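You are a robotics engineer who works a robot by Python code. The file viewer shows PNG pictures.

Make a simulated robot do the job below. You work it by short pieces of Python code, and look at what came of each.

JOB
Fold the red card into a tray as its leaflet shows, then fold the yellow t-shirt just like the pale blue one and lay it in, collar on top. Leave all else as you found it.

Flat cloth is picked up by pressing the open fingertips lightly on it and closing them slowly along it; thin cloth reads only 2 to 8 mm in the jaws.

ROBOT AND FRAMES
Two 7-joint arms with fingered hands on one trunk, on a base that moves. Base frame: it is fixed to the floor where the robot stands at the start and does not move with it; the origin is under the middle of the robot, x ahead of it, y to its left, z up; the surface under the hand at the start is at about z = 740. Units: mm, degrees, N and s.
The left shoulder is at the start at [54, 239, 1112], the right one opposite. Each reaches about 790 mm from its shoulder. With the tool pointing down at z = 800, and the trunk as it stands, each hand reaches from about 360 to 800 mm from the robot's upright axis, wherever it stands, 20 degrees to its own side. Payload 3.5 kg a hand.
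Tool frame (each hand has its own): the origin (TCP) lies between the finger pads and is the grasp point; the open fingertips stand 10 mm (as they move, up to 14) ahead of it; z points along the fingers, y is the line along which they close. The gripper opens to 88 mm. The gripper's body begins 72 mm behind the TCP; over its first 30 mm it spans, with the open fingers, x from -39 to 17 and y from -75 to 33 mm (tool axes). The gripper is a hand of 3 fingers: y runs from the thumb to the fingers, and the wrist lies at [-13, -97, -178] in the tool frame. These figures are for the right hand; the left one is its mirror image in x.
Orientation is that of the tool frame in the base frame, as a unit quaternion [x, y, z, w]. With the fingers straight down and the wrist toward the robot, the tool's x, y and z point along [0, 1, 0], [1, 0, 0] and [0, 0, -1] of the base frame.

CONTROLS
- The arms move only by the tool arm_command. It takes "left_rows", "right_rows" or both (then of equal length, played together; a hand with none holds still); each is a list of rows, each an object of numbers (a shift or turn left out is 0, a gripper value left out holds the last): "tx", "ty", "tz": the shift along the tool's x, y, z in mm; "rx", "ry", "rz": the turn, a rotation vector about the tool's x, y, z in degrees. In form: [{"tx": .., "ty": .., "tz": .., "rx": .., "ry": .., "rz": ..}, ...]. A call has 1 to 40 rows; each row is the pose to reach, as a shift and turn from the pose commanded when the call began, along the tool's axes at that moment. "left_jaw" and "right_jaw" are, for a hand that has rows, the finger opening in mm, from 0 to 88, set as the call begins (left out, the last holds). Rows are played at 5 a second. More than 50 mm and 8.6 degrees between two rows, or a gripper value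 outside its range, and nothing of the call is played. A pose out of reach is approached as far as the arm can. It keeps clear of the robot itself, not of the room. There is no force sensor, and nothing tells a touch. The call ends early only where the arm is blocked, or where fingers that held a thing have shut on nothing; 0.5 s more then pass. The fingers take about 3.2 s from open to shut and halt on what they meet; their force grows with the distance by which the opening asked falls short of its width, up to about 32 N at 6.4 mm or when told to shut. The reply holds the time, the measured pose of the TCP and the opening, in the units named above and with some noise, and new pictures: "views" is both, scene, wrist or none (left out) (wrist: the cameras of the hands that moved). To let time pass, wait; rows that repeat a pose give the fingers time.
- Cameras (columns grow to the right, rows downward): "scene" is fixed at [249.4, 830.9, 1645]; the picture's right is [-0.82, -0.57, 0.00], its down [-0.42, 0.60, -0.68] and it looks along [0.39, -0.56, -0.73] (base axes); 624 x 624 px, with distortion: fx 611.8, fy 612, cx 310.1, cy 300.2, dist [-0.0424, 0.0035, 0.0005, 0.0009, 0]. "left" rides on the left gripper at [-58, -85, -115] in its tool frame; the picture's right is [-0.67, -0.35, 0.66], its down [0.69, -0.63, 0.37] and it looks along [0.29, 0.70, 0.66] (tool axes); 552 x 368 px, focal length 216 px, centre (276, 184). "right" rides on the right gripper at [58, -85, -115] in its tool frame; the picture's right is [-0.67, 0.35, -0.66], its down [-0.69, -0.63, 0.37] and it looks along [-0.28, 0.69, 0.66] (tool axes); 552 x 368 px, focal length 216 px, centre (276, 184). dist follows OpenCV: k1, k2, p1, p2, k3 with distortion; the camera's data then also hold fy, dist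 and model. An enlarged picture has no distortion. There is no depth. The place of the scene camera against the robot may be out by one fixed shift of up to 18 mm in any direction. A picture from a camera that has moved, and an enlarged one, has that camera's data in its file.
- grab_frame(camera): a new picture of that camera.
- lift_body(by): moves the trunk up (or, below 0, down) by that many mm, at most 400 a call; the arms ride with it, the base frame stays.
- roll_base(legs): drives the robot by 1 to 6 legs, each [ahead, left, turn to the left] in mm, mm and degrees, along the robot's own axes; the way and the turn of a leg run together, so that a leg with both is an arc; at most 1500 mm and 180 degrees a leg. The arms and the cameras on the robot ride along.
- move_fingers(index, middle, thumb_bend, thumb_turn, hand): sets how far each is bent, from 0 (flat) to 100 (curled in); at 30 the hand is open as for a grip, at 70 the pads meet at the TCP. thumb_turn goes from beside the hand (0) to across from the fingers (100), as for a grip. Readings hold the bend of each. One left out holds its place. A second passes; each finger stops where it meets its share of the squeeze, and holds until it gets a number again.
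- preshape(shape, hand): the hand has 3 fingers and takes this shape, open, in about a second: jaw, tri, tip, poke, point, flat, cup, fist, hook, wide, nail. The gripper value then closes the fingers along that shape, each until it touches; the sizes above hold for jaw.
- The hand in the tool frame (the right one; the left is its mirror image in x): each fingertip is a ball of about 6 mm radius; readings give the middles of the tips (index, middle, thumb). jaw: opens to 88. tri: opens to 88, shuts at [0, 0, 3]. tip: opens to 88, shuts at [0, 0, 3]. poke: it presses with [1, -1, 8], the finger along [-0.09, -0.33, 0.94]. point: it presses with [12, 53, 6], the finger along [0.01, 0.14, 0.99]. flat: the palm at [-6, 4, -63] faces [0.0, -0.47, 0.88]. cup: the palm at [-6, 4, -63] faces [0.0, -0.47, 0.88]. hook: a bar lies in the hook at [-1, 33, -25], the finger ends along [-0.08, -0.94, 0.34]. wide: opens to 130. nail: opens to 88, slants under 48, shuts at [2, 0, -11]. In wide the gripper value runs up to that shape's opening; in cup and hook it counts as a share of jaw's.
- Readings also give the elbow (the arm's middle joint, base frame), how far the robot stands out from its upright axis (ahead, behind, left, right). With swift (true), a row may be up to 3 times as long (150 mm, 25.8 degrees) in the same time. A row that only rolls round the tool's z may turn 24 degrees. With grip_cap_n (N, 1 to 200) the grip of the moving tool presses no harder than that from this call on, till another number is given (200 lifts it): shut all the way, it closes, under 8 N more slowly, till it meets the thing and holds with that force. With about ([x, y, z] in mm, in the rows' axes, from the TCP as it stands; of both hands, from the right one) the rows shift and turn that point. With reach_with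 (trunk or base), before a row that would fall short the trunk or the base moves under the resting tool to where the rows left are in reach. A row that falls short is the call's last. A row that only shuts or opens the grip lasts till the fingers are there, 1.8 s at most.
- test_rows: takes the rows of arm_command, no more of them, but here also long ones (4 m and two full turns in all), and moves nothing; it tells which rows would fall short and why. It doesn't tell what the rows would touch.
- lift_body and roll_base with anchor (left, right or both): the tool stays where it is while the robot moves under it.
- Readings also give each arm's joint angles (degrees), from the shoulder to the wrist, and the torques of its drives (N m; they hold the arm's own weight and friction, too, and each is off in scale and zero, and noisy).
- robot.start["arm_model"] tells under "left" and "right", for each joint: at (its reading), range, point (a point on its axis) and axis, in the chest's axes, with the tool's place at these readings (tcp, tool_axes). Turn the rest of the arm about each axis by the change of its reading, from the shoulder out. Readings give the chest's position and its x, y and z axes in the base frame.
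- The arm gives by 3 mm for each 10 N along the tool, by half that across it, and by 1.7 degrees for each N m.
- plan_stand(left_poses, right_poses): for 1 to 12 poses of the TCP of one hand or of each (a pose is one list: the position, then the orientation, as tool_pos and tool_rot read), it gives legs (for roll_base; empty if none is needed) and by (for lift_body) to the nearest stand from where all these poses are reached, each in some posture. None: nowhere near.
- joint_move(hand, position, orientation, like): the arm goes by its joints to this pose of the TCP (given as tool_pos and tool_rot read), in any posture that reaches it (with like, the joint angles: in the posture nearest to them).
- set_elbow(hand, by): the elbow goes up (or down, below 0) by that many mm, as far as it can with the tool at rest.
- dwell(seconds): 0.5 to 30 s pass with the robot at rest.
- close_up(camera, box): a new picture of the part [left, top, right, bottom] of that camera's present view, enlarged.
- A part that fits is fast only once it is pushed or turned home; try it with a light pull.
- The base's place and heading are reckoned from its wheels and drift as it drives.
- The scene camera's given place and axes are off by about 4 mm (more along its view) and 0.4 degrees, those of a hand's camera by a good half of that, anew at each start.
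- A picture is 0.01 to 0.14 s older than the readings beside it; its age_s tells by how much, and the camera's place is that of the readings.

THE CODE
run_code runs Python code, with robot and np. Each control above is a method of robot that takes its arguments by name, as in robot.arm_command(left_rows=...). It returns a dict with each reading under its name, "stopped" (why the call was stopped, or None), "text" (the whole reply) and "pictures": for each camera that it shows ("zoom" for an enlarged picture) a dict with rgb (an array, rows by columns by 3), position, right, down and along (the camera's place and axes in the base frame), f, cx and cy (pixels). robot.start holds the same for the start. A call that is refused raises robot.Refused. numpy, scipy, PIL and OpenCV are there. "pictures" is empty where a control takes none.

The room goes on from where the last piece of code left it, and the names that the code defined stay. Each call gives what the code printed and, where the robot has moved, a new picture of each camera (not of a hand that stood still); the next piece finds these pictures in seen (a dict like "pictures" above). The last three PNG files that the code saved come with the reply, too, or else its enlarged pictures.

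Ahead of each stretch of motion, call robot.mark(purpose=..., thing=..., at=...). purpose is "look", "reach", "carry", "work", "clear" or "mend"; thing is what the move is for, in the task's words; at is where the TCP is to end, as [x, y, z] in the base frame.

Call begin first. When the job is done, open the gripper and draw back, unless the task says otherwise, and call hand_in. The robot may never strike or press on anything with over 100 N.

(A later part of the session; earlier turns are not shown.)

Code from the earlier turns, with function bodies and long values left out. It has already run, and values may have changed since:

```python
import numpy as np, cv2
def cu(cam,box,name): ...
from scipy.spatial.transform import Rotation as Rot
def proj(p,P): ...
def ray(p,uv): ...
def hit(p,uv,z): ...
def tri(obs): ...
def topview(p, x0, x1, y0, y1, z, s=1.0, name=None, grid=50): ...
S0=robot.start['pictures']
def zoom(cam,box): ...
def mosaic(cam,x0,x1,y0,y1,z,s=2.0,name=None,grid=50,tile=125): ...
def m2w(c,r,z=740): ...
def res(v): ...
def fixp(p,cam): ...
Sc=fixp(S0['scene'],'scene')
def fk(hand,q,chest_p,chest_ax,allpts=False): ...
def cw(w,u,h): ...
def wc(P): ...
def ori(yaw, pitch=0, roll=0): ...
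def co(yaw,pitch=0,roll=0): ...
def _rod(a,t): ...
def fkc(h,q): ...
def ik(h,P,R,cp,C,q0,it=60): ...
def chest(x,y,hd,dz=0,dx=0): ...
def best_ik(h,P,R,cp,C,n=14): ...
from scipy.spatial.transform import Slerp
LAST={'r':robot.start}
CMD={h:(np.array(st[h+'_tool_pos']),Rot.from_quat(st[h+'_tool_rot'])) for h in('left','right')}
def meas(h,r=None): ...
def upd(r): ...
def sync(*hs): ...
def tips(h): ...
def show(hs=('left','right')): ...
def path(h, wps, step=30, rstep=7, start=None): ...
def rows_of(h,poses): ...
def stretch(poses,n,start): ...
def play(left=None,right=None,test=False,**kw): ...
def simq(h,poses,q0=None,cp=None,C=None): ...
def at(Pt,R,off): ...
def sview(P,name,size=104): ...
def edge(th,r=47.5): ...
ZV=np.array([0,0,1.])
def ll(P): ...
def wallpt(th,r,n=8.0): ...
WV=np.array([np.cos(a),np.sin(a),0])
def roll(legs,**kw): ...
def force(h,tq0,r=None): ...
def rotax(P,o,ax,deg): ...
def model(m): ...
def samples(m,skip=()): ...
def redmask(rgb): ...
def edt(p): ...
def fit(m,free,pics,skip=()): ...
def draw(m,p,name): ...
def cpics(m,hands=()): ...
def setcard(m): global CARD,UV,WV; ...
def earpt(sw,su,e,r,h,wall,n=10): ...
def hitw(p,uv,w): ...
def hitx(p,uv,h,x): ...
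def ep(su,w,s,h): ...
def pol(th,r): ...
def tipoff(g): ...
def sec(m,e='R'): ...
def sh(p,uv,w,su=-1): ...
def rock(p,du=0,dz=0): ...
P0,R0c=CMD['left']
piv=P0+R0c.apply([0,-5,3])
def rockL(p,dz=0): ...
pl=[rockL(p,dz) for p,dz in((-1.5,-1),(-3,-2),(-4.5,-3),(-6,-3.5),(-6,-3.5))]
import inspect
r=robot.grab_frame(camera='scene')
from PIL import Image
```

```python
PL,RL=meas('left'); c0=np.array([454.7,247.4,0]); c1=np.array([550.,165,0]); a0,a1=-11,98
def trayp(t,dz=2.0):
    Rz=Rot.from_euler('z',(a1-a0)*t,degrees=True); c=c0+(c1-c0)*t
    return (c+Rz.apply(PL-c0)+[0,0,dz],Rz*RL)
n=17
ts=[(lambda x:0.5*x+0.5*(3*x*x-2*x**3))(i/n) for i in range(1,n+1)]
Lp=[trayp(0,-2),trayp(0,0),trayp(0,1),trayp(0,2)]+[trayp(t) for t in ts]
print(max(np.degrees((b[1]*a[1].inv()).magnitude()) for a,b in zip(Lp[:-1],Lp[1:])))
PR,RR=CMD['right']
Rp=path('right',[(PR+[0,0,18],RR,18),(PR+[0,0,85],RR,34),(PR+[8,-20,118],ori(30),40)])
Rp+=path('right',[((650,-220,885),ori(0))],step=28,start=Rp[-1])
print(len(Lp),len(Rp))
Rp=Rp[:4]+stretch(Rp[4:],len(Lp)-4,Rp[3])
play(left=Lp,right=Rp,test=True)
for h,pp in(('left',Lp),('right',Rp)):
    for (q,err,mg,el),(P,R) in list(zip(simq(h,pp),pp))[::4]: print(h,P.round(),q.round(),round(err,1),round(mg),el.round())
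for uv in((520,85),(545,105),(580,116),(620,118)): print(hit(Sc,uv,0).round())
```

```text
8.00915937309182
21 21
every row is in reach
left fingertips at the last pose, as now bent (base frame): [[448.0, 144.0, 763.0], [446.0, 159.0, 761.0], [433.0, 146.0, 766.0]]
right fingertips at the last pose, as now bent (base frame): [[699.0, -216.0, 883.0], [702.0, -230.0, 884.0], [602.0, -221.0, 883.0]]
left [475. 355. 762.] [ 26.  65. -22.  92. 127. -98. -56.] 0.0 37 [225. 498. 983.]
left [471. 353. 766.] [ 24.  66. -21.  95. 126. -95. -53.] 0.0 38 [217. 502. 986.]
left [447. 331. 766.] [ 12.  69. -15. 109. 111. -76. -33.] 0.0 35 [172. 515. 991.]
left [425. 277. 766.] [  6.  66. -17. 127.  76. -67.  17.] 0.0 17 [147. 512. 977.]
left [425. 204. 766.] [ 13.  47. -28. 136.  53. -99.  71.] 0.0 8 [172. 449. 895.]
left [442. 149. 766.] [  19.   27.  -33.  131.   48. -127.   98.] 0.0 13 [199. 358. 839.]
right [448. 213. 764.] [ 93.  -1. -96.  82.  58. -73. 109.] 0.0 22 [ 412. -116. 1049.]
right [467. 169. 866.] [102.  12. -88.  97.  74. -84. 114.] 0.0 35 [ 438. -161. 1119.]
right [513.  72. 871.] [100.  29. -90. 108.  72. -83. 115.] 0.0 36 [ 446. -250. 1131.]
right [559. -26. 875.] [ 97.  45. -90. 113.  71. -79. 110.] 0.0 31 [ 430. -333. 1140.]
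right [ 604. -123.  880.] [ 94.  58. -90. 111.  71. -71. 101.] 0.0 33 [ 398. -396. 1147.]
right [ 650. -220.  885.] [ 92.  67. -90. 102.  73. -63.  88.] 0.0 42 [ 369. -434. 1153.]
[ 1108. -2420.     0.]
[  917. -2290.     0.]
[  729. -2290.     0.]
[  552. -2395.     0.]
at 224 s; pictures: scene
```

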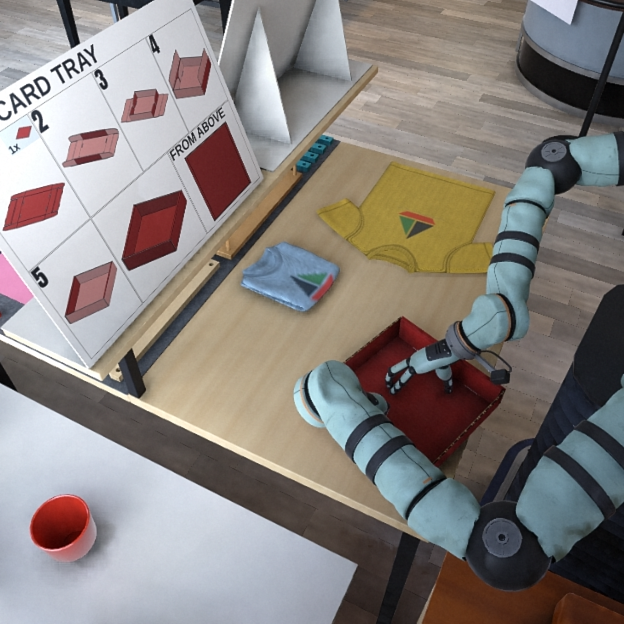

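```python
def trayp(t,dz=2.0):
    Rz=Rot.from_euler('z',(a1-a0)*t,degrees=True); c=c0+(c1-c0)*np.array([1-(1-t)**2.2,1-(1-t)**1.3,0])
    return (c+Rz.apply(PL-c0)+[0,0,dz],Rz*RL)
Lp=[trayp(0,-2),trayp(0,0),trayp(0,1),trayp(0,2)]+[trayp(t) for t in ts]
mx=[]
for t in np.linspace(0,1,21):
    c=c0+(c1-c0)*np.array([1-(1-t)**2.2,1-(1-t)**1.3,0]); Rz=Rot.from_euler('z',a0+(a1-a0)*t,degrees=True)
    K=Rz.apply([[sw*116,su*113,0] for sw in(1,-1) for su in(1,-1)])+c; mx.append(K[K[:,0].argmax()][:2].round())
print(mx[8:])
robot.mark(purpose='carry',thing='red card tray',at=[float(v) for v in Lp[-1][0]])
k=13
play(left=Lp[:k],right=Rp[:k]); show()
el=LAST['r']['left_elbow']
if not LAST['r']['stopped'] and el[2]>945:
    play(left=Lp[k:],right=Rp[k:]); show()
```

```text
[array([678., 175.]), array([685., 185.]), array([691., 196.]), array([695., 207.]), array([697., 219.]), array([697., 230.]), array([694., 240.]), array([690., 251.]), array([685., 261.]), array([677., 270.]), array([668., 279.]), array([668.,  56.]), array([678.,  66.])]
t 227.3 stopped None
left pos [453.5 267.8 766.3] card [-5.1 19.8 27.3] dev [ 2.  -1.   0.7] [-0.2 -0.1 -0.1] w 0.0 bend [70.0, 67.0, 65.0, 100.0] elb [173.0, 505.0, 967.0]
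    q [ 12.  64. -20. 124.  78. -69.  18.] tq [3.79, 7.21, 4.37, 2.98, 0.07, 0.2, 0.08] tips [[-4.9, 6.4, 3.7], [10.7, 6.2, 6.0], [-1.0, -9.6, 1.4]]
right pos [559.6 -26.1 875.5] card [ 155.2 -248.5  136.5] dev [ 0.9 -0.5  0.1] [-0.   0.2  0.2] w 86.5 bend [32.0, 30.0, 30.0, 97.0] elb [430.0, -335.0, 1142.0]
    q [ 97.  46. -90. 114.  71. -79. 111.] tq [12.56, 3.86, 5.45, -0.39, -0.34, 0.06, -0.02] tips [[4.7, 45.3, 3.2], [-8.3, 49.9, 3.2], [0.2, -49.6, 0.8]]
t 230.1 stopped None
left pos [442.6 148.5 766.4] card [  7.  -99.4  27.4] dev [ 0.8 -0.8  0.8] [ 0.2 -0.3 -0.1] w 0.0 bend [69.0, 66.0, 65.0, 100.0] elb [203.0, 362.0, 842.0]
    q [  19.   28.  -35.  132.   48. -127.  100.] tq [4.25, 0.7, 1.92, 4.34, -0.03, 0.03, 0.11] tips [[-6.1, 6.5, 2.7], [10.8, 6.9, 6.1], [-1.9, -9.2, 1.4]]
right pos [ 650.7 -220.5  885.8] card [ 281.7 -421.9  146.8] dev [ 0.7 -0.5  0.8] [0.  0.2 0.2] w 86.5 bend [32.0, 30.0, 30.0, 97.0] elb [367.0, -436.0, 1154.0]
    q [ 92.  68. -89. 103.  74. -63.  88.] tq [12.73, 3.71, 5.43, -0.52, -0.24, 0.13, 0.0] tips [[4.7, 45.3, 3.2], [-8.3, 49.9, 3.2], [0.2, -49.6, 0.8]]
at 230 s; pictures: scene, right, left
```

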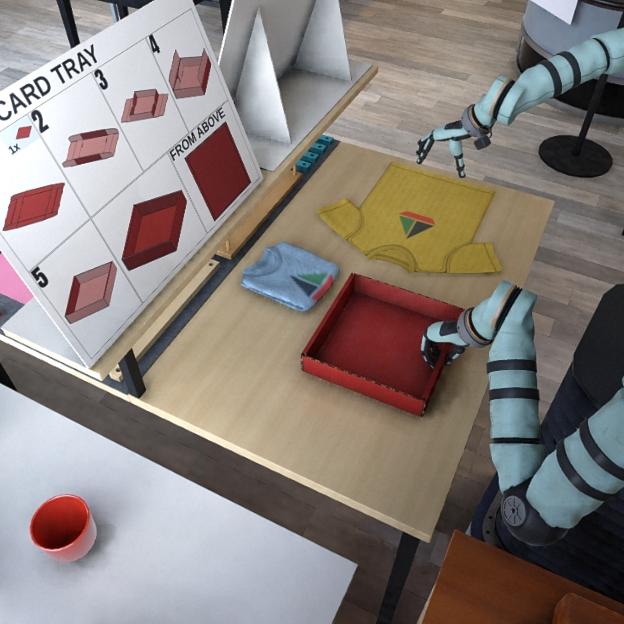

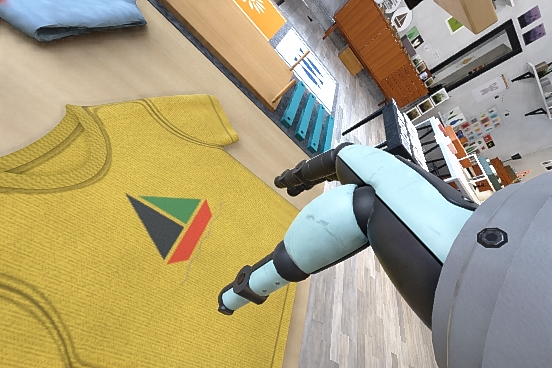

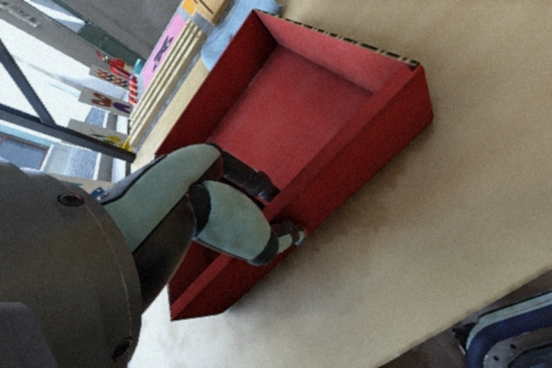

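```python
P,R=CMD['left']
Lp=[(P+[0,0,-2],R),(P+[0,0,-2.5],R),(P+[0,0,0],R),(P+[0,0,10],R),(P+[0,0,30],R),(P+[4,0,58],R),(P+[18,-4,85],R)]
Lp+=path('left',[((640,70,885),ori(0))],step=36,start=Lp[-1])
robot.mark(purpose='clear',thing='red card tray',at=[640,70,885])
play(left=Lp,left_jaw=46); show()
p=sview([550,165,760],'tr.png',size=190)
p=sview([442,150,770],'tr2.png',size=140)
```

```text
t 233.3 stopped None
left pos [640.8  68.3 886.2] card [ 216.9 -140.3  147.2] dev [ 0.8 -1.7  1.2] [ 0.   0.  -0.2] w 44.9 bend [49.0, 49.0, 50.0, 100.0] elb [371.0, 261.0, 919.0]
    q [  56.   15.  -25.   97.   54. -122.   82.] tq [11.7, 1.63, 2.56, 4.16, -0.11, 0.09, 0.08] tips [[-4.8, 29.7, 2.9], [9.7, 28.4, 2.8], [0.2, -29.8, 1.8]]
right pos [ 650.9 -220.5  885.4] card [ 281.9 -421.9  146.4] dev [ 0.9 -0.5  0.4] [0.1 0.1 0.2] w 86.5 bend [32.0, 30.0, 30.0, 97.0] elb [367.0, -437.0, 1154.0]
    q [ 92.  68. -89. 104.  74. -64.  89.] tq [12.45, 4.26, 5.51, -1.07, -0.16, 0.13, -0.01] tips [[4.7, 45.3, 3.2], [-8.3, 49.9, 3.2], [0.2, -49.6, 0.8]]
at 233 s; pictures: scene, left, tr.png, tr2.png
```

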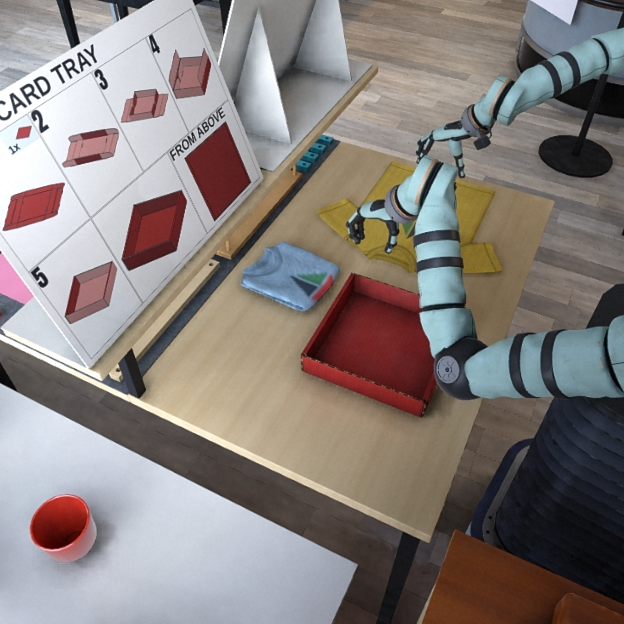

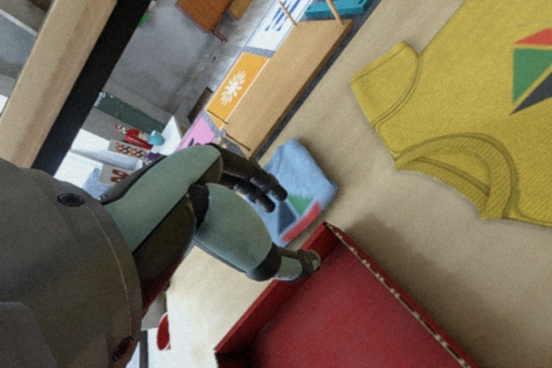

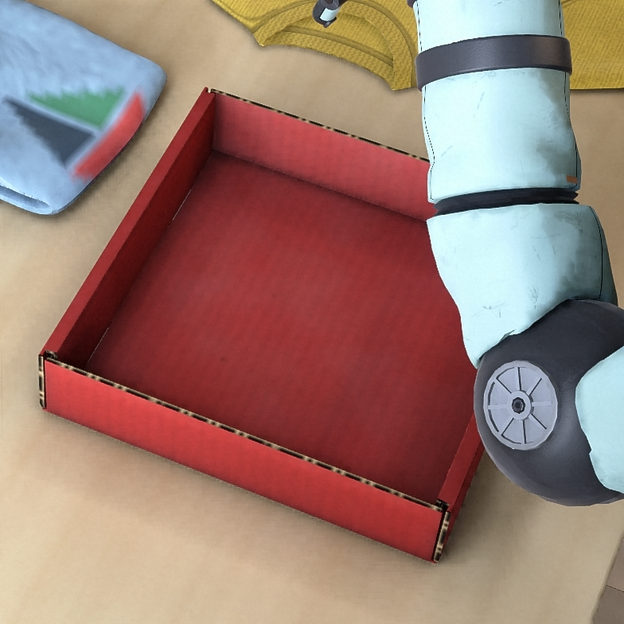

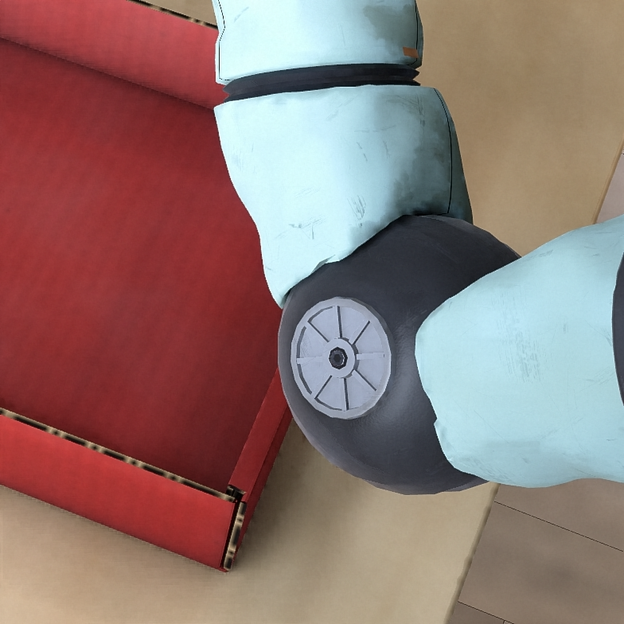

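```python
a=sview([800,115,750],'b1.png',size=110)
b=cu('right',[0,0,180,120],'b2.png')
c=cu('right',[0,80,180,200],'b3.png')
```

```text
at 233 s; pictures: b1.png, b2.png, b3.png
```

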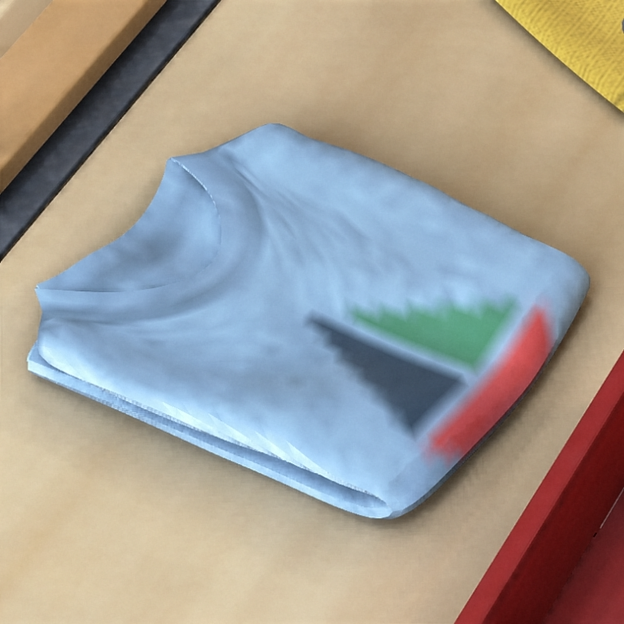

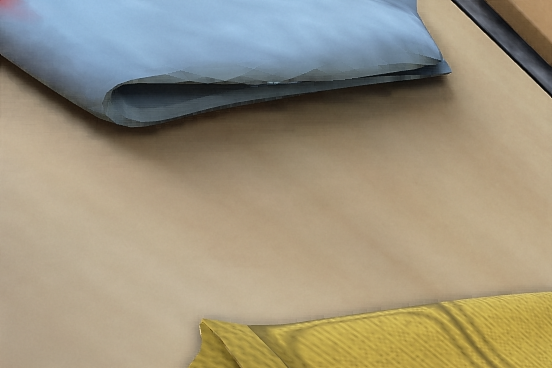

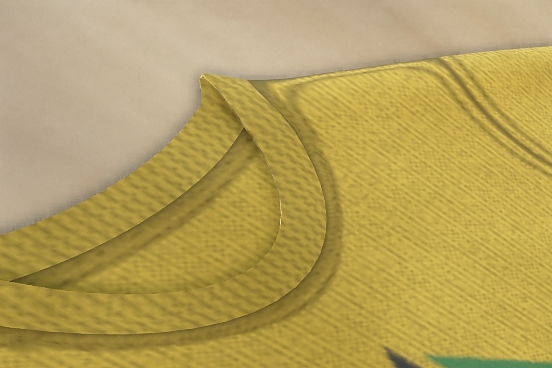

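```python
print(robot.start['stands out'],LAST['r']['stands out'])
p=fixp(cu('scene',[400,330,624,554],'base.png'),'scene')
for k in S0: Image.fromarray(S0[k]['rgb']).save('s0_%s.png'%k)
ims=[cv2.resize(S0[k]['rgb'],(828,552)) for k in('left','right') if k in S0]
Image.fromarray(np.concatenate(ims,0)).save('h0.png')
Image.fromarray(p['rgb']).save('base.png')
pb=p
```

```text
[530.0, 230.0, 580.0, 300.0] [660.0, 250.0, 330.0, 510.0]
at 233 s; pictures: s0_left.png, h0.png, base.png
```

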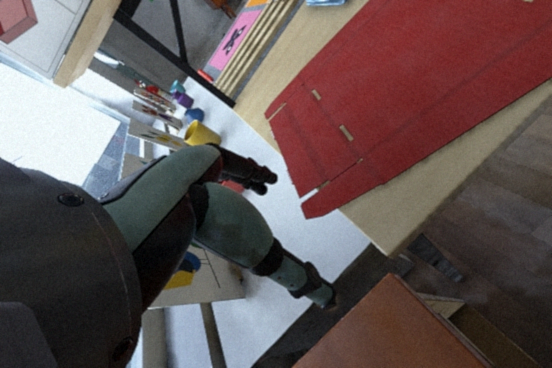

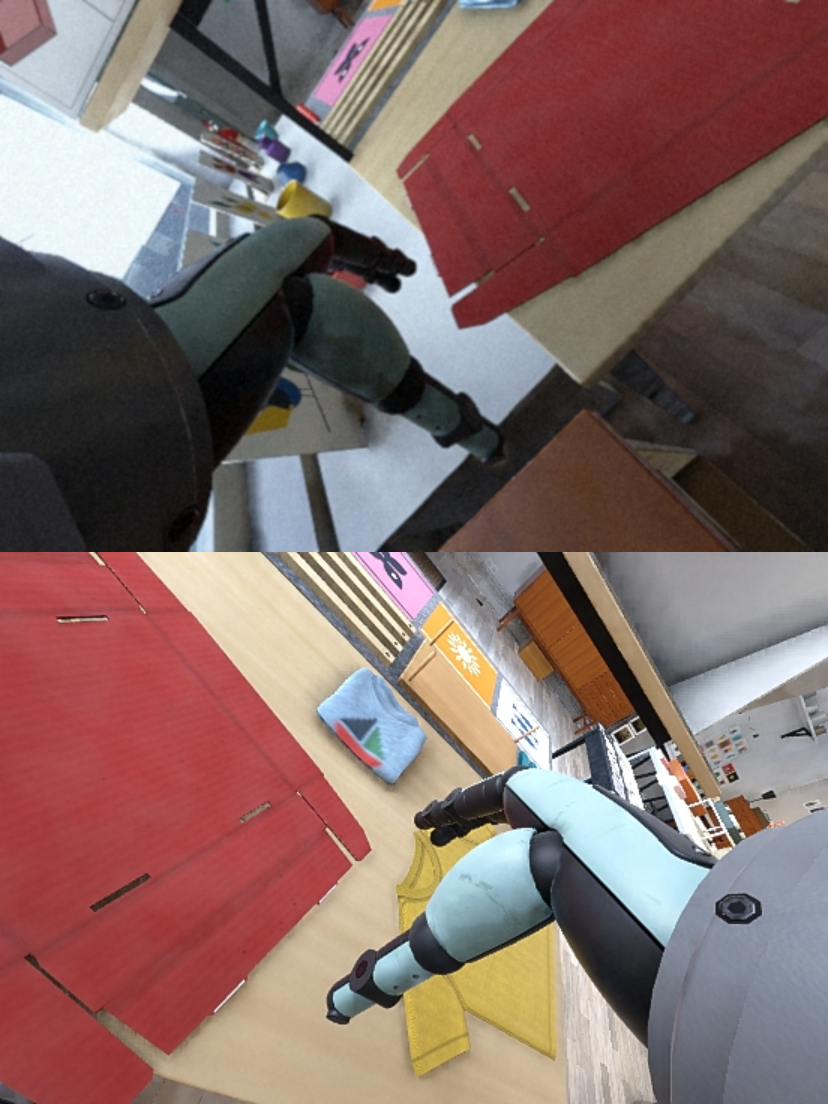

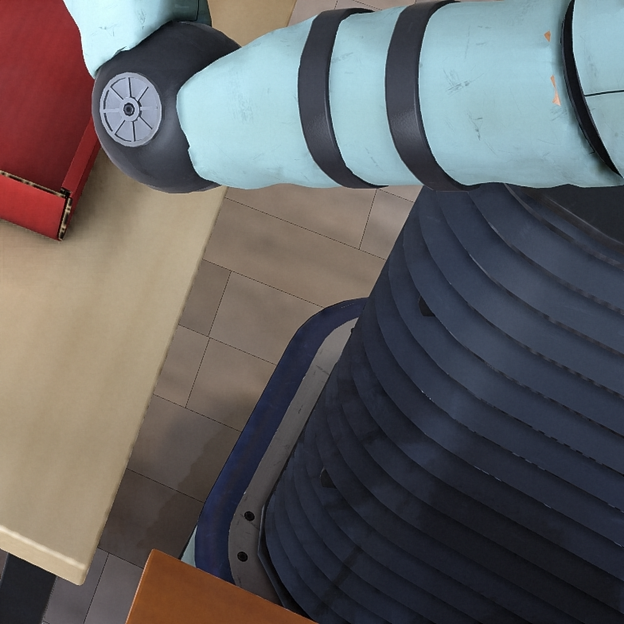

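```python
for uv in((240,440),(300,328),(197,530),(360,298)):
    print(uv,[hit(pb,uv,z).round() for z in(100,250)])
print('edge',[ll(hit(pb,uv,739)).round() for uv in((150,395),(225,190))])
SC=np.array([654.,-45,0]); AS=8.5
SV=np.array([np.cos(np.radians(AS)),np.sin(np.radians(AS)),0]); LV=np.array([SV[1],-SV[0],0])
def sp(s,l,z): return SC+SV*s+LV*l+[0,0,z]
def ps(P): d=np.asarray(P)-SC; return np.array([d@SV,d@LV,P[2]])
for bx,by in((135,-235),(120,-250),(135,-280)):
    cp,C=chest(bx,by,8)
    print('base',bx,by,'front gap',[round(float(-ll(Rot.from_euler('z',8,degrees=True).apply([225,yy,0])+[bx,by,0])[0])) for yy in(-230,230)])
    for h,l,q0 in(('left',40,[92,68,-89,104,74,-64,89]),('right',330,[92,68,-89,104,74,-64,89])):
        poses=[(sp(s,l,z),ori(AS)) for s,z in((79,749),(-75,890),(-79,749),(75,890))]
        q=np.array(q0,float)
        for P,R in poses:
            q,err,mg,el=ik(h,P,R,cp,C,q,40); print('  ',h,P.round(),q.round(),round(err,1),round(mg),el.round())
```

```text
(240, 440) [array([288., -48., 100.]), array([285.,  38., 250.])]
(300, 328) [array([ 287., -197.,  100.]), array([284., -97., 250.])]
(197, 530) [array([284.,  59., 100.]), array([282., 134., 250.])]
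(360, 298) [array([ 250., -266.,  100.]), array([ 250., -159.,  250.])]
edge [array([  -1., -111.]), array([   1., -270.])]
base 135 -235 front gap [41, 43]
   left [738. -73. 749.] [ 76.  33. -80.  76.  57. -68.  96.] 0.0 56 [ 451.  120. 1020.]
   left [586. -96. 890.] [  85.   50.  -76.  125.   79. -107.  130.] 0.1 19 [ 434.  183. 1096.]
   left [582. -96. 749.] [  58.   40.  -71.  113.   50. -101.  118.] 0.0 31 [388. 171. 957.]
   left [734. -73. 890.] [ 78.  38. -60.  89.  71. -94.  94.] 0.0 55 [ 450.  143. 1051.]
   right [ 781. -360.  749.] [ 72.  52. -80.  82.  57. -55.  82.] 0.0 62 [ 515. -586. 1041.]
   right [ 629. -382.  890.] [ 74.  78. -71. 132.  70. -83. 105.] 0.0 12 [ 457. -680. 1124.]
   right [ 625. -383.  749.] [ 51.  65. -69. 121.  44. -77. 103.] 0.0 23 [ 443. -669. 1014.]
   right [ 777. -360.  890.] [ 75.  60. -63.  95.  75. -76.  79.] 0.0 49 [ 509. -615. 1084.]
base 120 -250 front gap [58, 60]
   left [738. -73. 749.] [ 77.  33. -80.  71.  58. -65.  91.] 0.0 56 [ 437.  105. 1023.]
   left [586. -96. 890.] [  84.   52.  -75.  123.   77. -103.  124.] 0.1 21 [ 413.  178. 1099.]
   left [582. -96. 749.] [ 59.  42. -71. 111.  50. -96. 115.] 0.0 33 [373. 164. 967.]
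   left [734. -73. 890.] [ 80.  39. -61.  85.  71. -90.  90.] 0.0 59 [ 436.  130. 1058.]
   right [ 781. -360.  749.] [ 73.  48. -80.  77.  59. -54.  80.] 0.0 67 [ 508. -582. 1038.]
   right [ 629. -382.  890.] [ 76.  74. -72. 128.  71. -84. 105.] 0.0 16 [ 456. -681. 1119.]
   right [ 625. -383.  749.] [ 53.  62. -69. 117.  46. -77. 103.] 0.0 27 [ 441. -670. 1010.]
   right [ 777. -360.  890.] [ 77.  56. -64.  90.  75. -76.  77.] 0.0 54 [ 504. -611. 1082.]
base 135 -280 front gap [47, 49]
   left [738. -73. 749.] [ 75.  39. -80.  78.  57. -64.  92.] 0.0 62 [ 439.  105. 1027.]
   left [586. -96. 890.] [  82.   59.  -75.  128.   76. -100.  123.] 0.1 16 [ 405.  175. 1103.]
   left [582. -96. 749.] [ 56.  48. -71. 116.  49. -94. 114.] 0.0 28 [368. 161. 973.]
   left [734. -73. 890.] [ 78.  45. -61.  91.  72. -88.  89.] 0.0 53 [ 435.  129. 1061.]
   right [ 781. -360.  749.] [ 74.  46. -80.  79.  57. -59.  86.] 0.0 65 [ 526. -599. 1034.]
   right [ 629. -382.  890.] [ 78.  69. -72. 130.  73. -91. 112.] 0.0 14 [ 490. -690. 1111.]
   right [ 625. -383.  749.] [ 54.  57. -69. 118.  46. -85. 107.] 0.0 26 [ 464. -681.  994.]
   right [ 777. -360.  890.] [ 77.  53. -62.  92.  73. -82.  83.] 0.0 52 [ 525. -627. 1073.]
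at 233 s; pictures: none, as the robot has not moved
```

```python
robot.mark(purpose='reach',thing='yellow t-shirt',at=[738,-73,749])
r=upd(robot.set_elbow(hand='left',by=170)); print(r['stopped'],r['left_elbow'],r['left_joint angles'])
r=upd(robot.preshape(shape='jaw',hand='right'))
roll([[47,-247,8]]); sync(); show()
```

```text
None [424.0, 345.0, 1087.0] [85.1, 43.6, -72.3, 98.4, 73.8, -90.8, 104.7]
base [122.1, -244.5, 7.8] None
t 238.0 stopped None
left pos [693.2 -96.8 885.7] card [ 299.8 -292.4  146.7] dev [0. 0. 0.] [0. 0. 0.] w 44.9 bend [49.0, 49.0, 50.0, 100.0] elb [442.0, 147.0, 1087.0]
    q [ 85.  44. -72.  98.  74. -91. 104.] tq [12.97, 4.04, 5.75, 0.96, -0.25, 0.04, 0.11] tips [[-4.8, 29.7, 2.9], [9.7, 28.4, 2.8], [0.2, -29.8, 1.8]]
right pos [ 741.6 -382.2  885.2] card [ 401.8 -563.3  146.2] dev [0. 0. 0.] [0. 0. 0.] w 86.5 bend [32.0, 30.0, 30.0, 97.0] elb [489.0, -634.0, 1154.0]
    q [ 92.  68. -89. 104.  74. -64.  89.] tq [12.96, 4.51, 5.25, -0.81, -0.21, 0.09, 0.08] tips [[4.7, 45.3, 3.2], [-8.3, 49.9, 3.2], [0.2, -49.6, 0.8]]
at 238 s; pictures: scene, right, left
```

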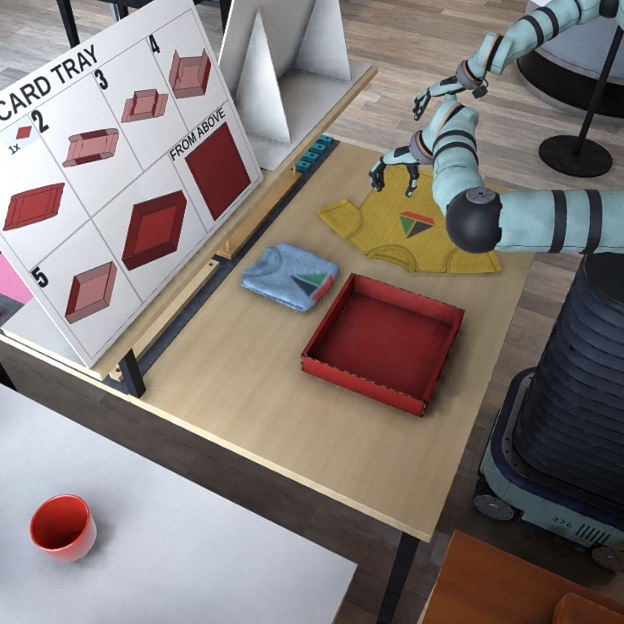

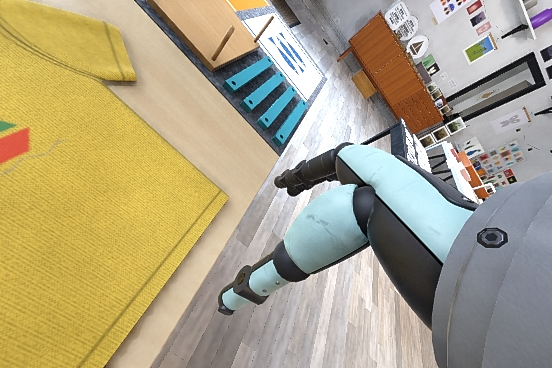

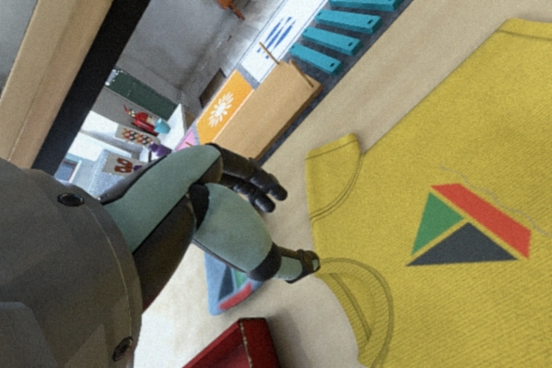

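```python
A=mosaic('left',520,900,-420,0,742,s=1.5,tile=140)
B=mosaic('right',520,900,-420,0,742,s=1.5,tile=140)
C_=mosaic('scene',520,900,-420,0,742,s=1.5)
Image.fromarray(np.concatenate([A,B,C_],1)).save('m.png')
```

```text
at 238 s; pictures: m.png
```

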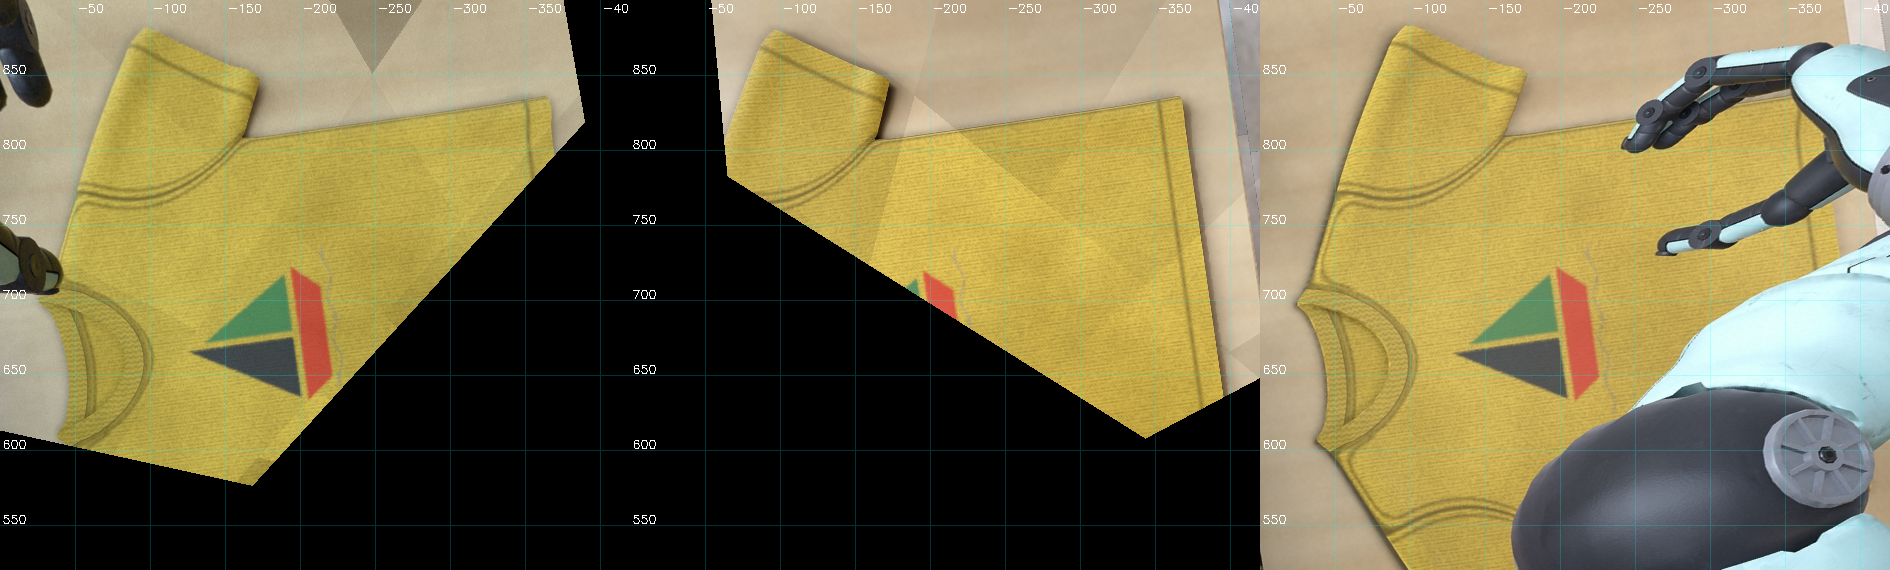

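```python
SC=np.array([652.5,-42,0]); AS=8.3
SV=np.array([np.cos(np.radians(AS)),np.sin(np.radians(AS)),0]); LV=np.array([SV[1],-SV[0],0])
RS=ori(AS); LL={'left':40,'right':324}
def down(h,P,R,n=8):
    P0,R0_=CMD[h]; out=[]; sl=Slerp([0,1],Rot.concatenate([R0_,R]))
    zs=[0.1,0.27,0.48,0.68,0.84,0.94,0.985,1.0]
    for i,z in enumerate(zs):
        t=min(1,(i+1)/6); t=1-(1-t)**1.6
        out.append((np.r_[P0[:2]+(P[:2]-P0[:2])*t,P0[2]+(P[2]-P0[2])*z],sl(t)))
    return out
pl={h:down(h,sp(79,LL[h],750.0),RS) for h in LL}
robot.mark(purpose='reach',thing='yellow t-shirt, far side fold line',at=[float(v) for v in sp(79,40,750)])
tq0={h:LAST['r'][h+'_joint torques'] for h in LL}
play(left=pl['left'],right=pl['right'],left_jaw=42,right_jaw=42); show()
for h in LL: print(h,[ps(t).round(1) for t in tips(h)])
a=cu('left',[200,130,380,250+40],'l.png'); b=cu('right',[172,130,352,290],'r.png')
```

```text
t 240.1 stopped None
left pos [736.1 -69.9 751.3] card [ 336.8 -257.8   12.3] dev [-0.3  0.3  1.3] [-0.3 -0.2 -0.3] w 42.0 bend [51.0, 51.0, 50.0, 100.0] elb [434.0, 120.0, 1011.0]
    q [ 73.  34. -75.  75.  56. -69.  91.] tq [10.49, 3.24, 3.47, 1.72, 0.25, 0.16, 0.07] tips [[-5.1, 27.4, 3.0], [10.1, 27.0, 2.6], [-0.2, -27.4, 1.6]]
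right pos [ 777.3 -350.6  751.3] card [ 430.8 -525.5   12.3] dev [-0.1  0.6  1.3] [0.1 0.1 0.1] w 40.7 bend [51.0, 51.0, 52.0, 100.0] elb [518.0, -573.0, 1066.0]
    q [ 80.  50. -91.  80.  59. -51.  87.] tq [11.67, 4.27, 3.94, -0.66, -0.02, 0.1, -0.05] tips [[4.7, 27.3, 3.7], [-8.2, 26.5, 2.6], [-0.1, -27.2, 3.2]]
left [array([106.1,  44.9, 748.4]), array([105.8,  29.7, 748.7]), array([ 51.3,  39.8, 749.6])]
right [array([106.2, 318.6, 747.6]), array([105.5, 331.5, 748.7]), array([ 51.7, 323.5, 748.1])]
at 240 s; pictures: scene, right, left, l.png, r.png
```

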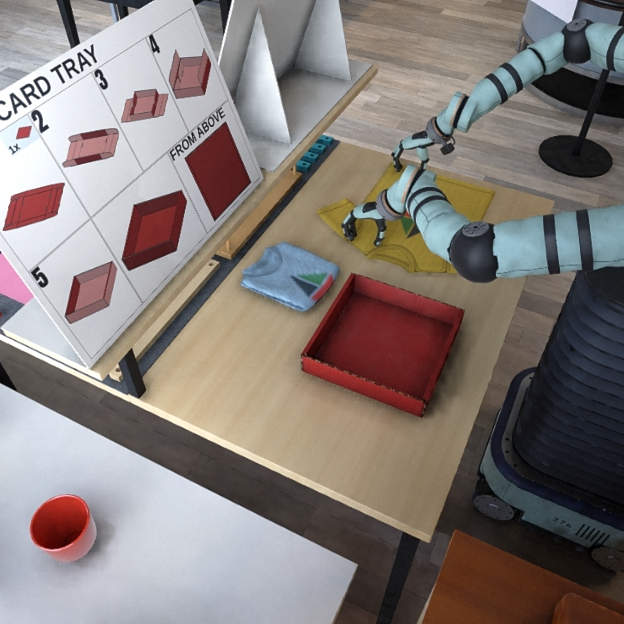

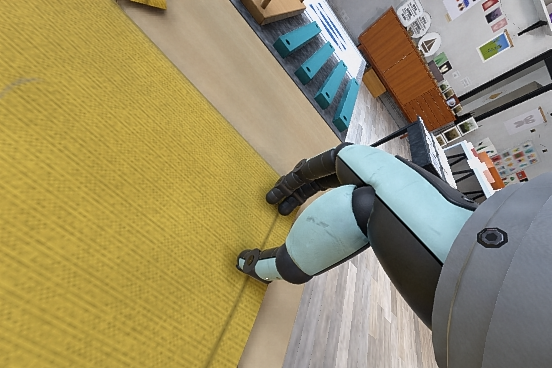

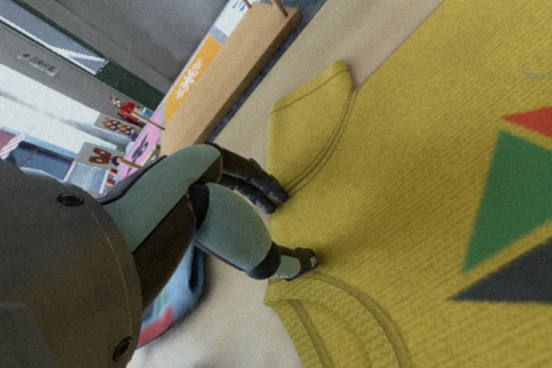

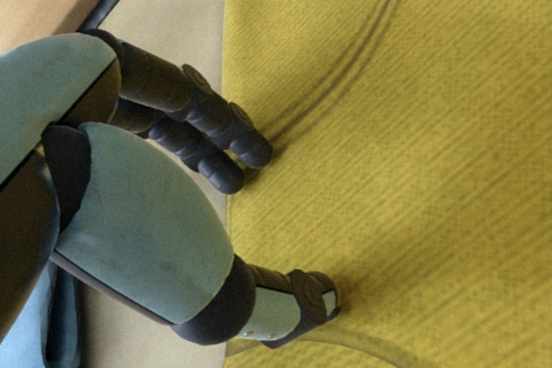

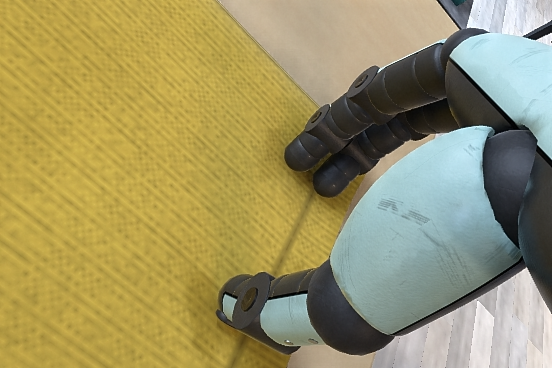

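```python
tq0={h:LAST['r'][h+'_joint torques'] for h in LL}
pl={'left':[(sp(79,41.5,748.0),ori(AS,-1.0))],'right':[(sp(79,323,748.0),RS)]}
play(**pl); show()
for h in LL: print(h,[ps(t).round(1) for t in tips(h)],force(h,tq0[h]).round(1))
```

```text
t 240.8 stopped None
left pos [736.9 -71.3 751.1] card [ 337.8 -259.    12.1] dev [0.2 0.4 3.1] [ 0.2 -0.6  0.1] w 41.9 bend [51.0, 52.0, 50.0, 100.0] elb [436.0, 115.0, 1011.0]
    q [ 74.  33. -75.  74.  56. -70.  91.] tq [9.05, 1.79, 2.39, 1.63, 0.66, 0.46, 0.07] tips [[-5.1, 27.4, 3.0], [8.1, 26.5, 2.7], [-0.2, -27.4, 1.6]]
right pos [ 777.4 -350.1  751.1] card [ 430.8 -524.9   12.1] dev [0.1 0.1 3.1] [ 0.  0. -0.] w 41.7 bend [51.0, 51.0, 51.0, 100.0] elb [517.9, -572.0, 1065.0]
    q [ 80.  49. -91.  80.  59. -51.  87.] tq [11.12, 2.83, 3.55, 0.11, 0.33, 0.27, 0.0] tips [[5.8, 26.9, 3.7], [-8.2, 26.5, 2.6], [-0.2, -28.2, 1.9]]
left [array([106.7,  46.2, 747.9]), array([105.7,  33. , 748.2]), array([ 51.9,  41.4, 749.7])] [-2.2  2.   4.8]
right [array([106. , 317.1, 747.4]), array([105.6, 331.1, 748.5]), array([ 50.9, 323.1, 749.2])] [ 0.8 -1.7  1.5]
at 241 s; pictures: scene
```

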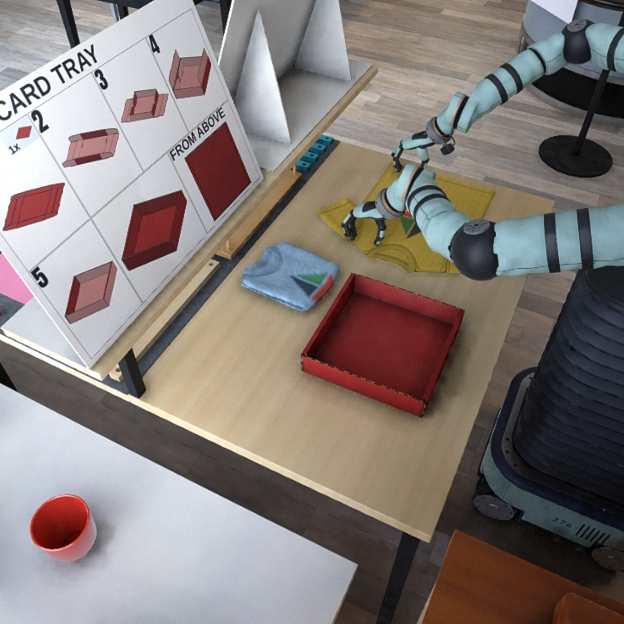

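```python
LL={'left':41.5,'right':323}
pl={h:[(sp(79-19*min(1,max(0,(i-0.3)/7.7)),LL[h],748.3),ori(AS,2.0*min(1,(i+1)/2))) for i in range(1,10)] for h in LL}
robot.mark(purpose='reach',thing='yellow t-shirt, pinch the far fold line',at=[float(v) for v in sp(60,41,749)])
play(**pl,left_jaw=0,right_jaw=0); show()
a=cu('left',[200,130,410,270],'l.png'); b=cu('right',[142,130,352,270],'r.png')
Image.fromarray(np.concatenate([a['rgb'],b['rgb']],1)).save('lr.png')
c=sview(sp(70,180,750),'s.png',size=160)
```

```text
t 243.1 stopped None
left pos [718.3 -74.5 752.7] card [ 320.2 -265.7   13.7] dev [ 0.4 -0.1  4.4] [ 0.  -0.3  0.1] w 0.0 bend [68.0, 70.0, 70.0, 100.0] elb [430.0, 130.0, 1010.0]
    q [ 73.  36. -76.  82.  52. -72.  98.] tq [8.01, 2.37, 1.52, 0.74, 0.79, 0.1, -0.04] tips [[-5.9, 2.8, 3.8], [10.6, 3.3, 4.8], [-0.1, -9.6, 4.1]]
right pos [ 759.  -352.6  751.7] card [ 413.2 -530.9   12.7] dev [0.5 0.4 3.4] [-0.2 -0.  -0. ] w 0.0 bend [70.0, 71.0, 68.0, 100.0] elb [511.0, -588.0, 1062.0]
    q [ 78.  52. -90.  87.  52. -54.  94.] tq [8.91, 3.95, 2.43, 0.11, 0.28, -0.09, -0.08] tips [[6.0, 1.9, 3.0], [-9.6, 0.5, 2.7], [0.0, -10.2, 2.9]]
at 243 s; pictures: scene, right, left, r.png, lr.png, s.png
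```

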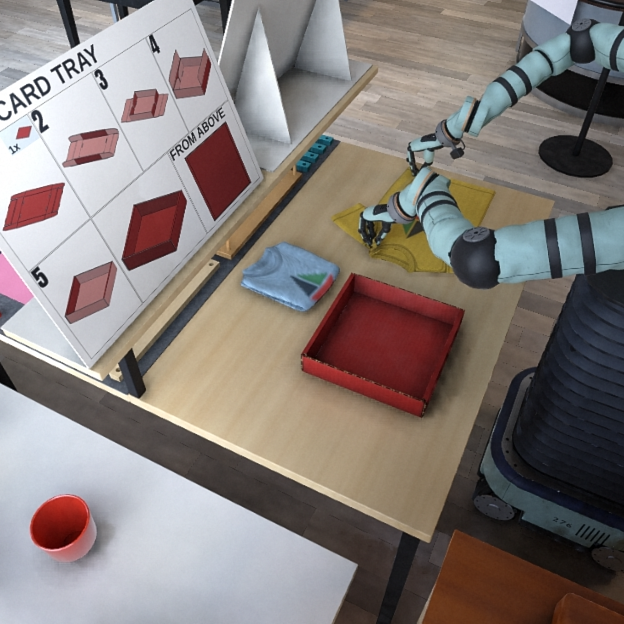

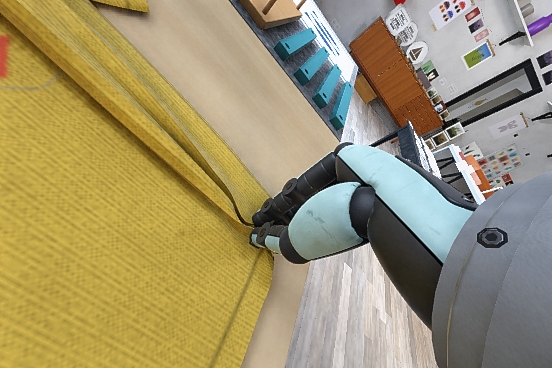

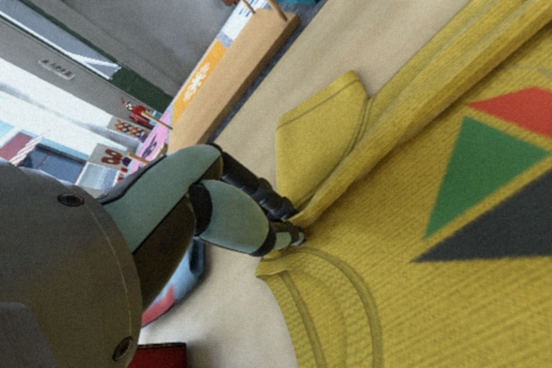

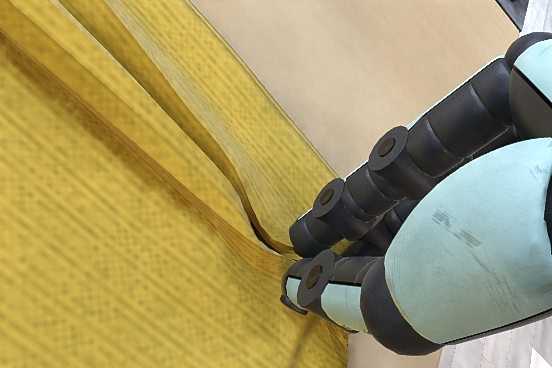

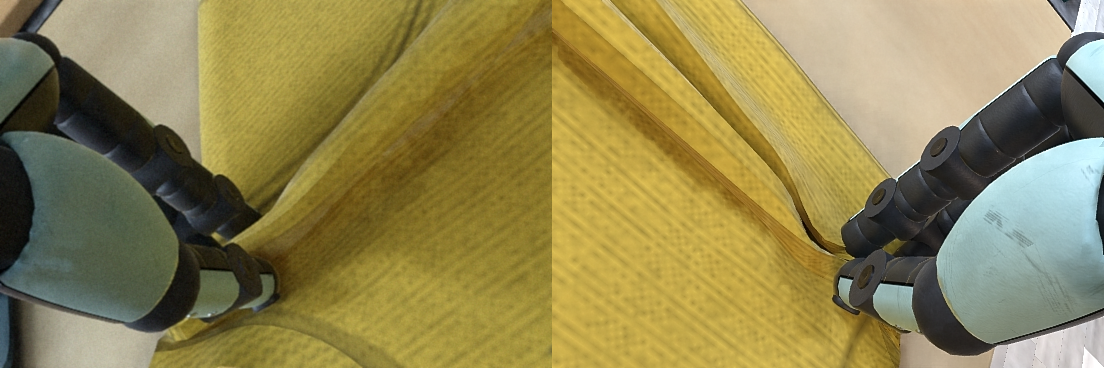

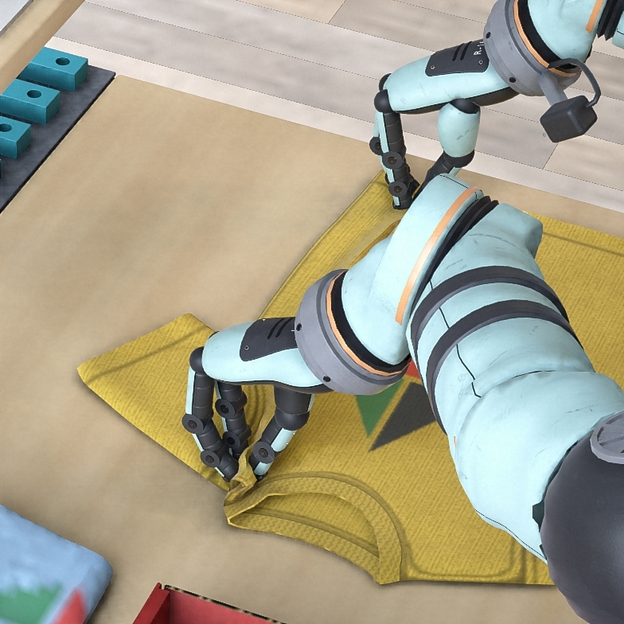

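```python
SG={'left':-1,'right':1}
prof=[(0,4),(3,11),(10,24),(22,42),(38,62),(56,82),(74,99),(91,112),(104,120),(112,123)]
pl={h:[(sp(60-d,LL[h]+SG[h]*2*min(1,hh/60),750+hh),ori(AS,2*(1-hh/123))) for d,hh in prof] for h in LL}
robot.mark(purpose='work',thing='yellow t-shirt, fold the far side under',at=[float(v) for v in pl['left'][-1][0]])
play(**pl); show()
c=sview(sp(0,180,800),'s.png',size=200)
```

```text
t 245.9 stopped None
left pos [606.9 -88.  872.6] card [ 213.4 -300.2  133.6] dev [ 0.2  0.6 -0.4] [-0.3 -0.3  0.1] w 0.0 bend [69.0, 71.0, 70.0, 100.0] elb [416.0, 183.0, 1077.0]
    q [  80.   50.  -73.  120.   73. -102.  121.] tq [11.66, 3.13, 5.27, 0.82, -0.19, -0.14, 0.02] tips [[-6.0, 3.0, 4.1], [8.9, 1.2, 3.4], [0.1, -8.5, 2.4]]
right pos [ 647.5 -370.3  873.4] card [ 307.1 -569.6  134.4] dev [-0.5  0.8  0.4] [-0.1 -0.2 -0. ] w 0.0 bend [70.0, 72.0, 69.0, 100.0] elb [472.0, -657.0, 1147.0]
    q [ 87.  72. -88. 125.  66. -76. 108.] tq [10.56, 4.53, 5.0, -0.01, -0.22, -0.08, -0.05] tips [[6.0, 1.9, 3.0], [-8.4, -1.2, 2.7], [0.2, -7.5, 1.8]]
at 246 s; pictures: scene, right, left, s.png
```

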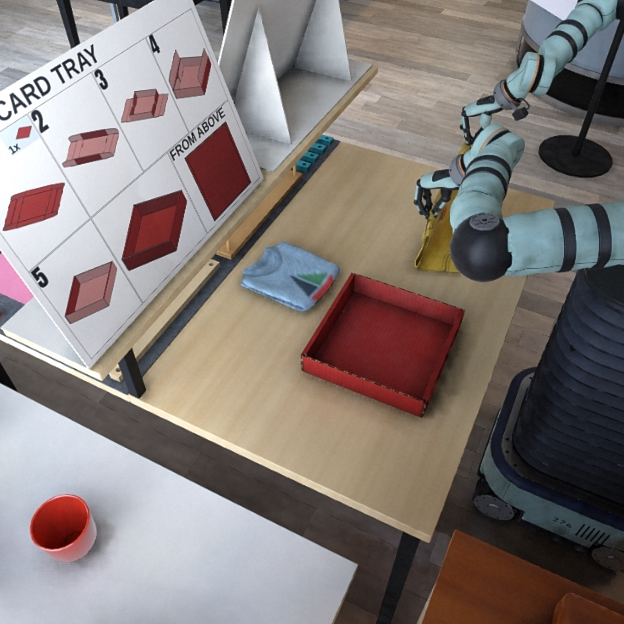

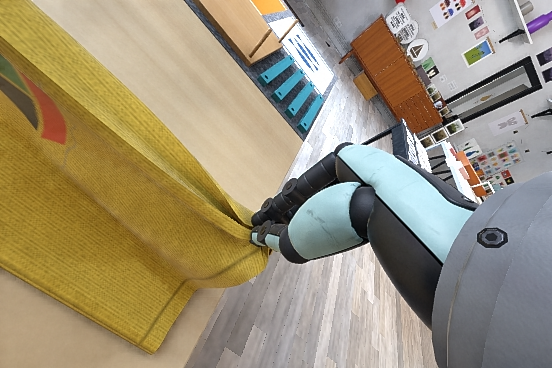

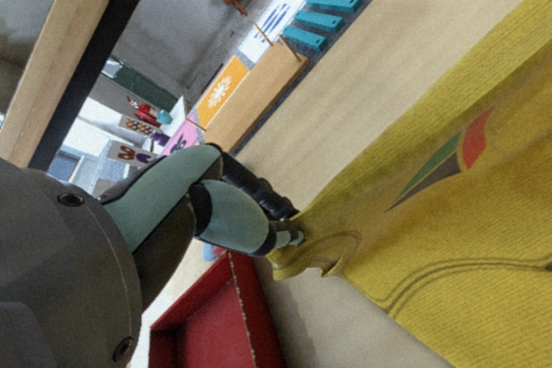

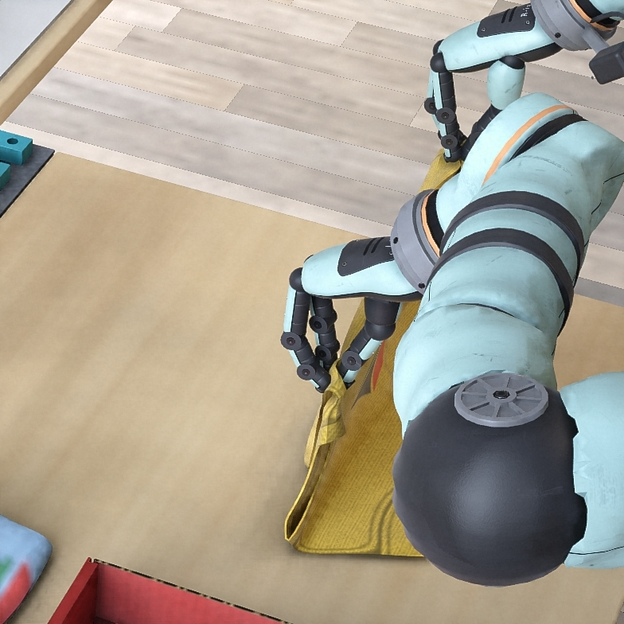

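```python
c=sview(sp(-50,40,810),'s.png',size=104)
a=cu('left',[200,170,410,310],'l.png'); b=cu('right',[0,0,300,200],'r.png')
for P in (sp(-55,40,873),sp(-55,40,741),sp(-55,88,741),sp(-55,160,780),sp(-55,0,741)): print(P.round(),proj(c,P).round())
```

```text
[604. -90. 873.] [352. 179.]
[604. -90. 741.] [299. 469.]
[ 611. -137.  741.] [343. 388.]
[ 621. -208.  780.] [422. 193.]
[598. -50. 741.] [261. 539.]
at 246 s; pictures: s.png, l.png, r.png
```

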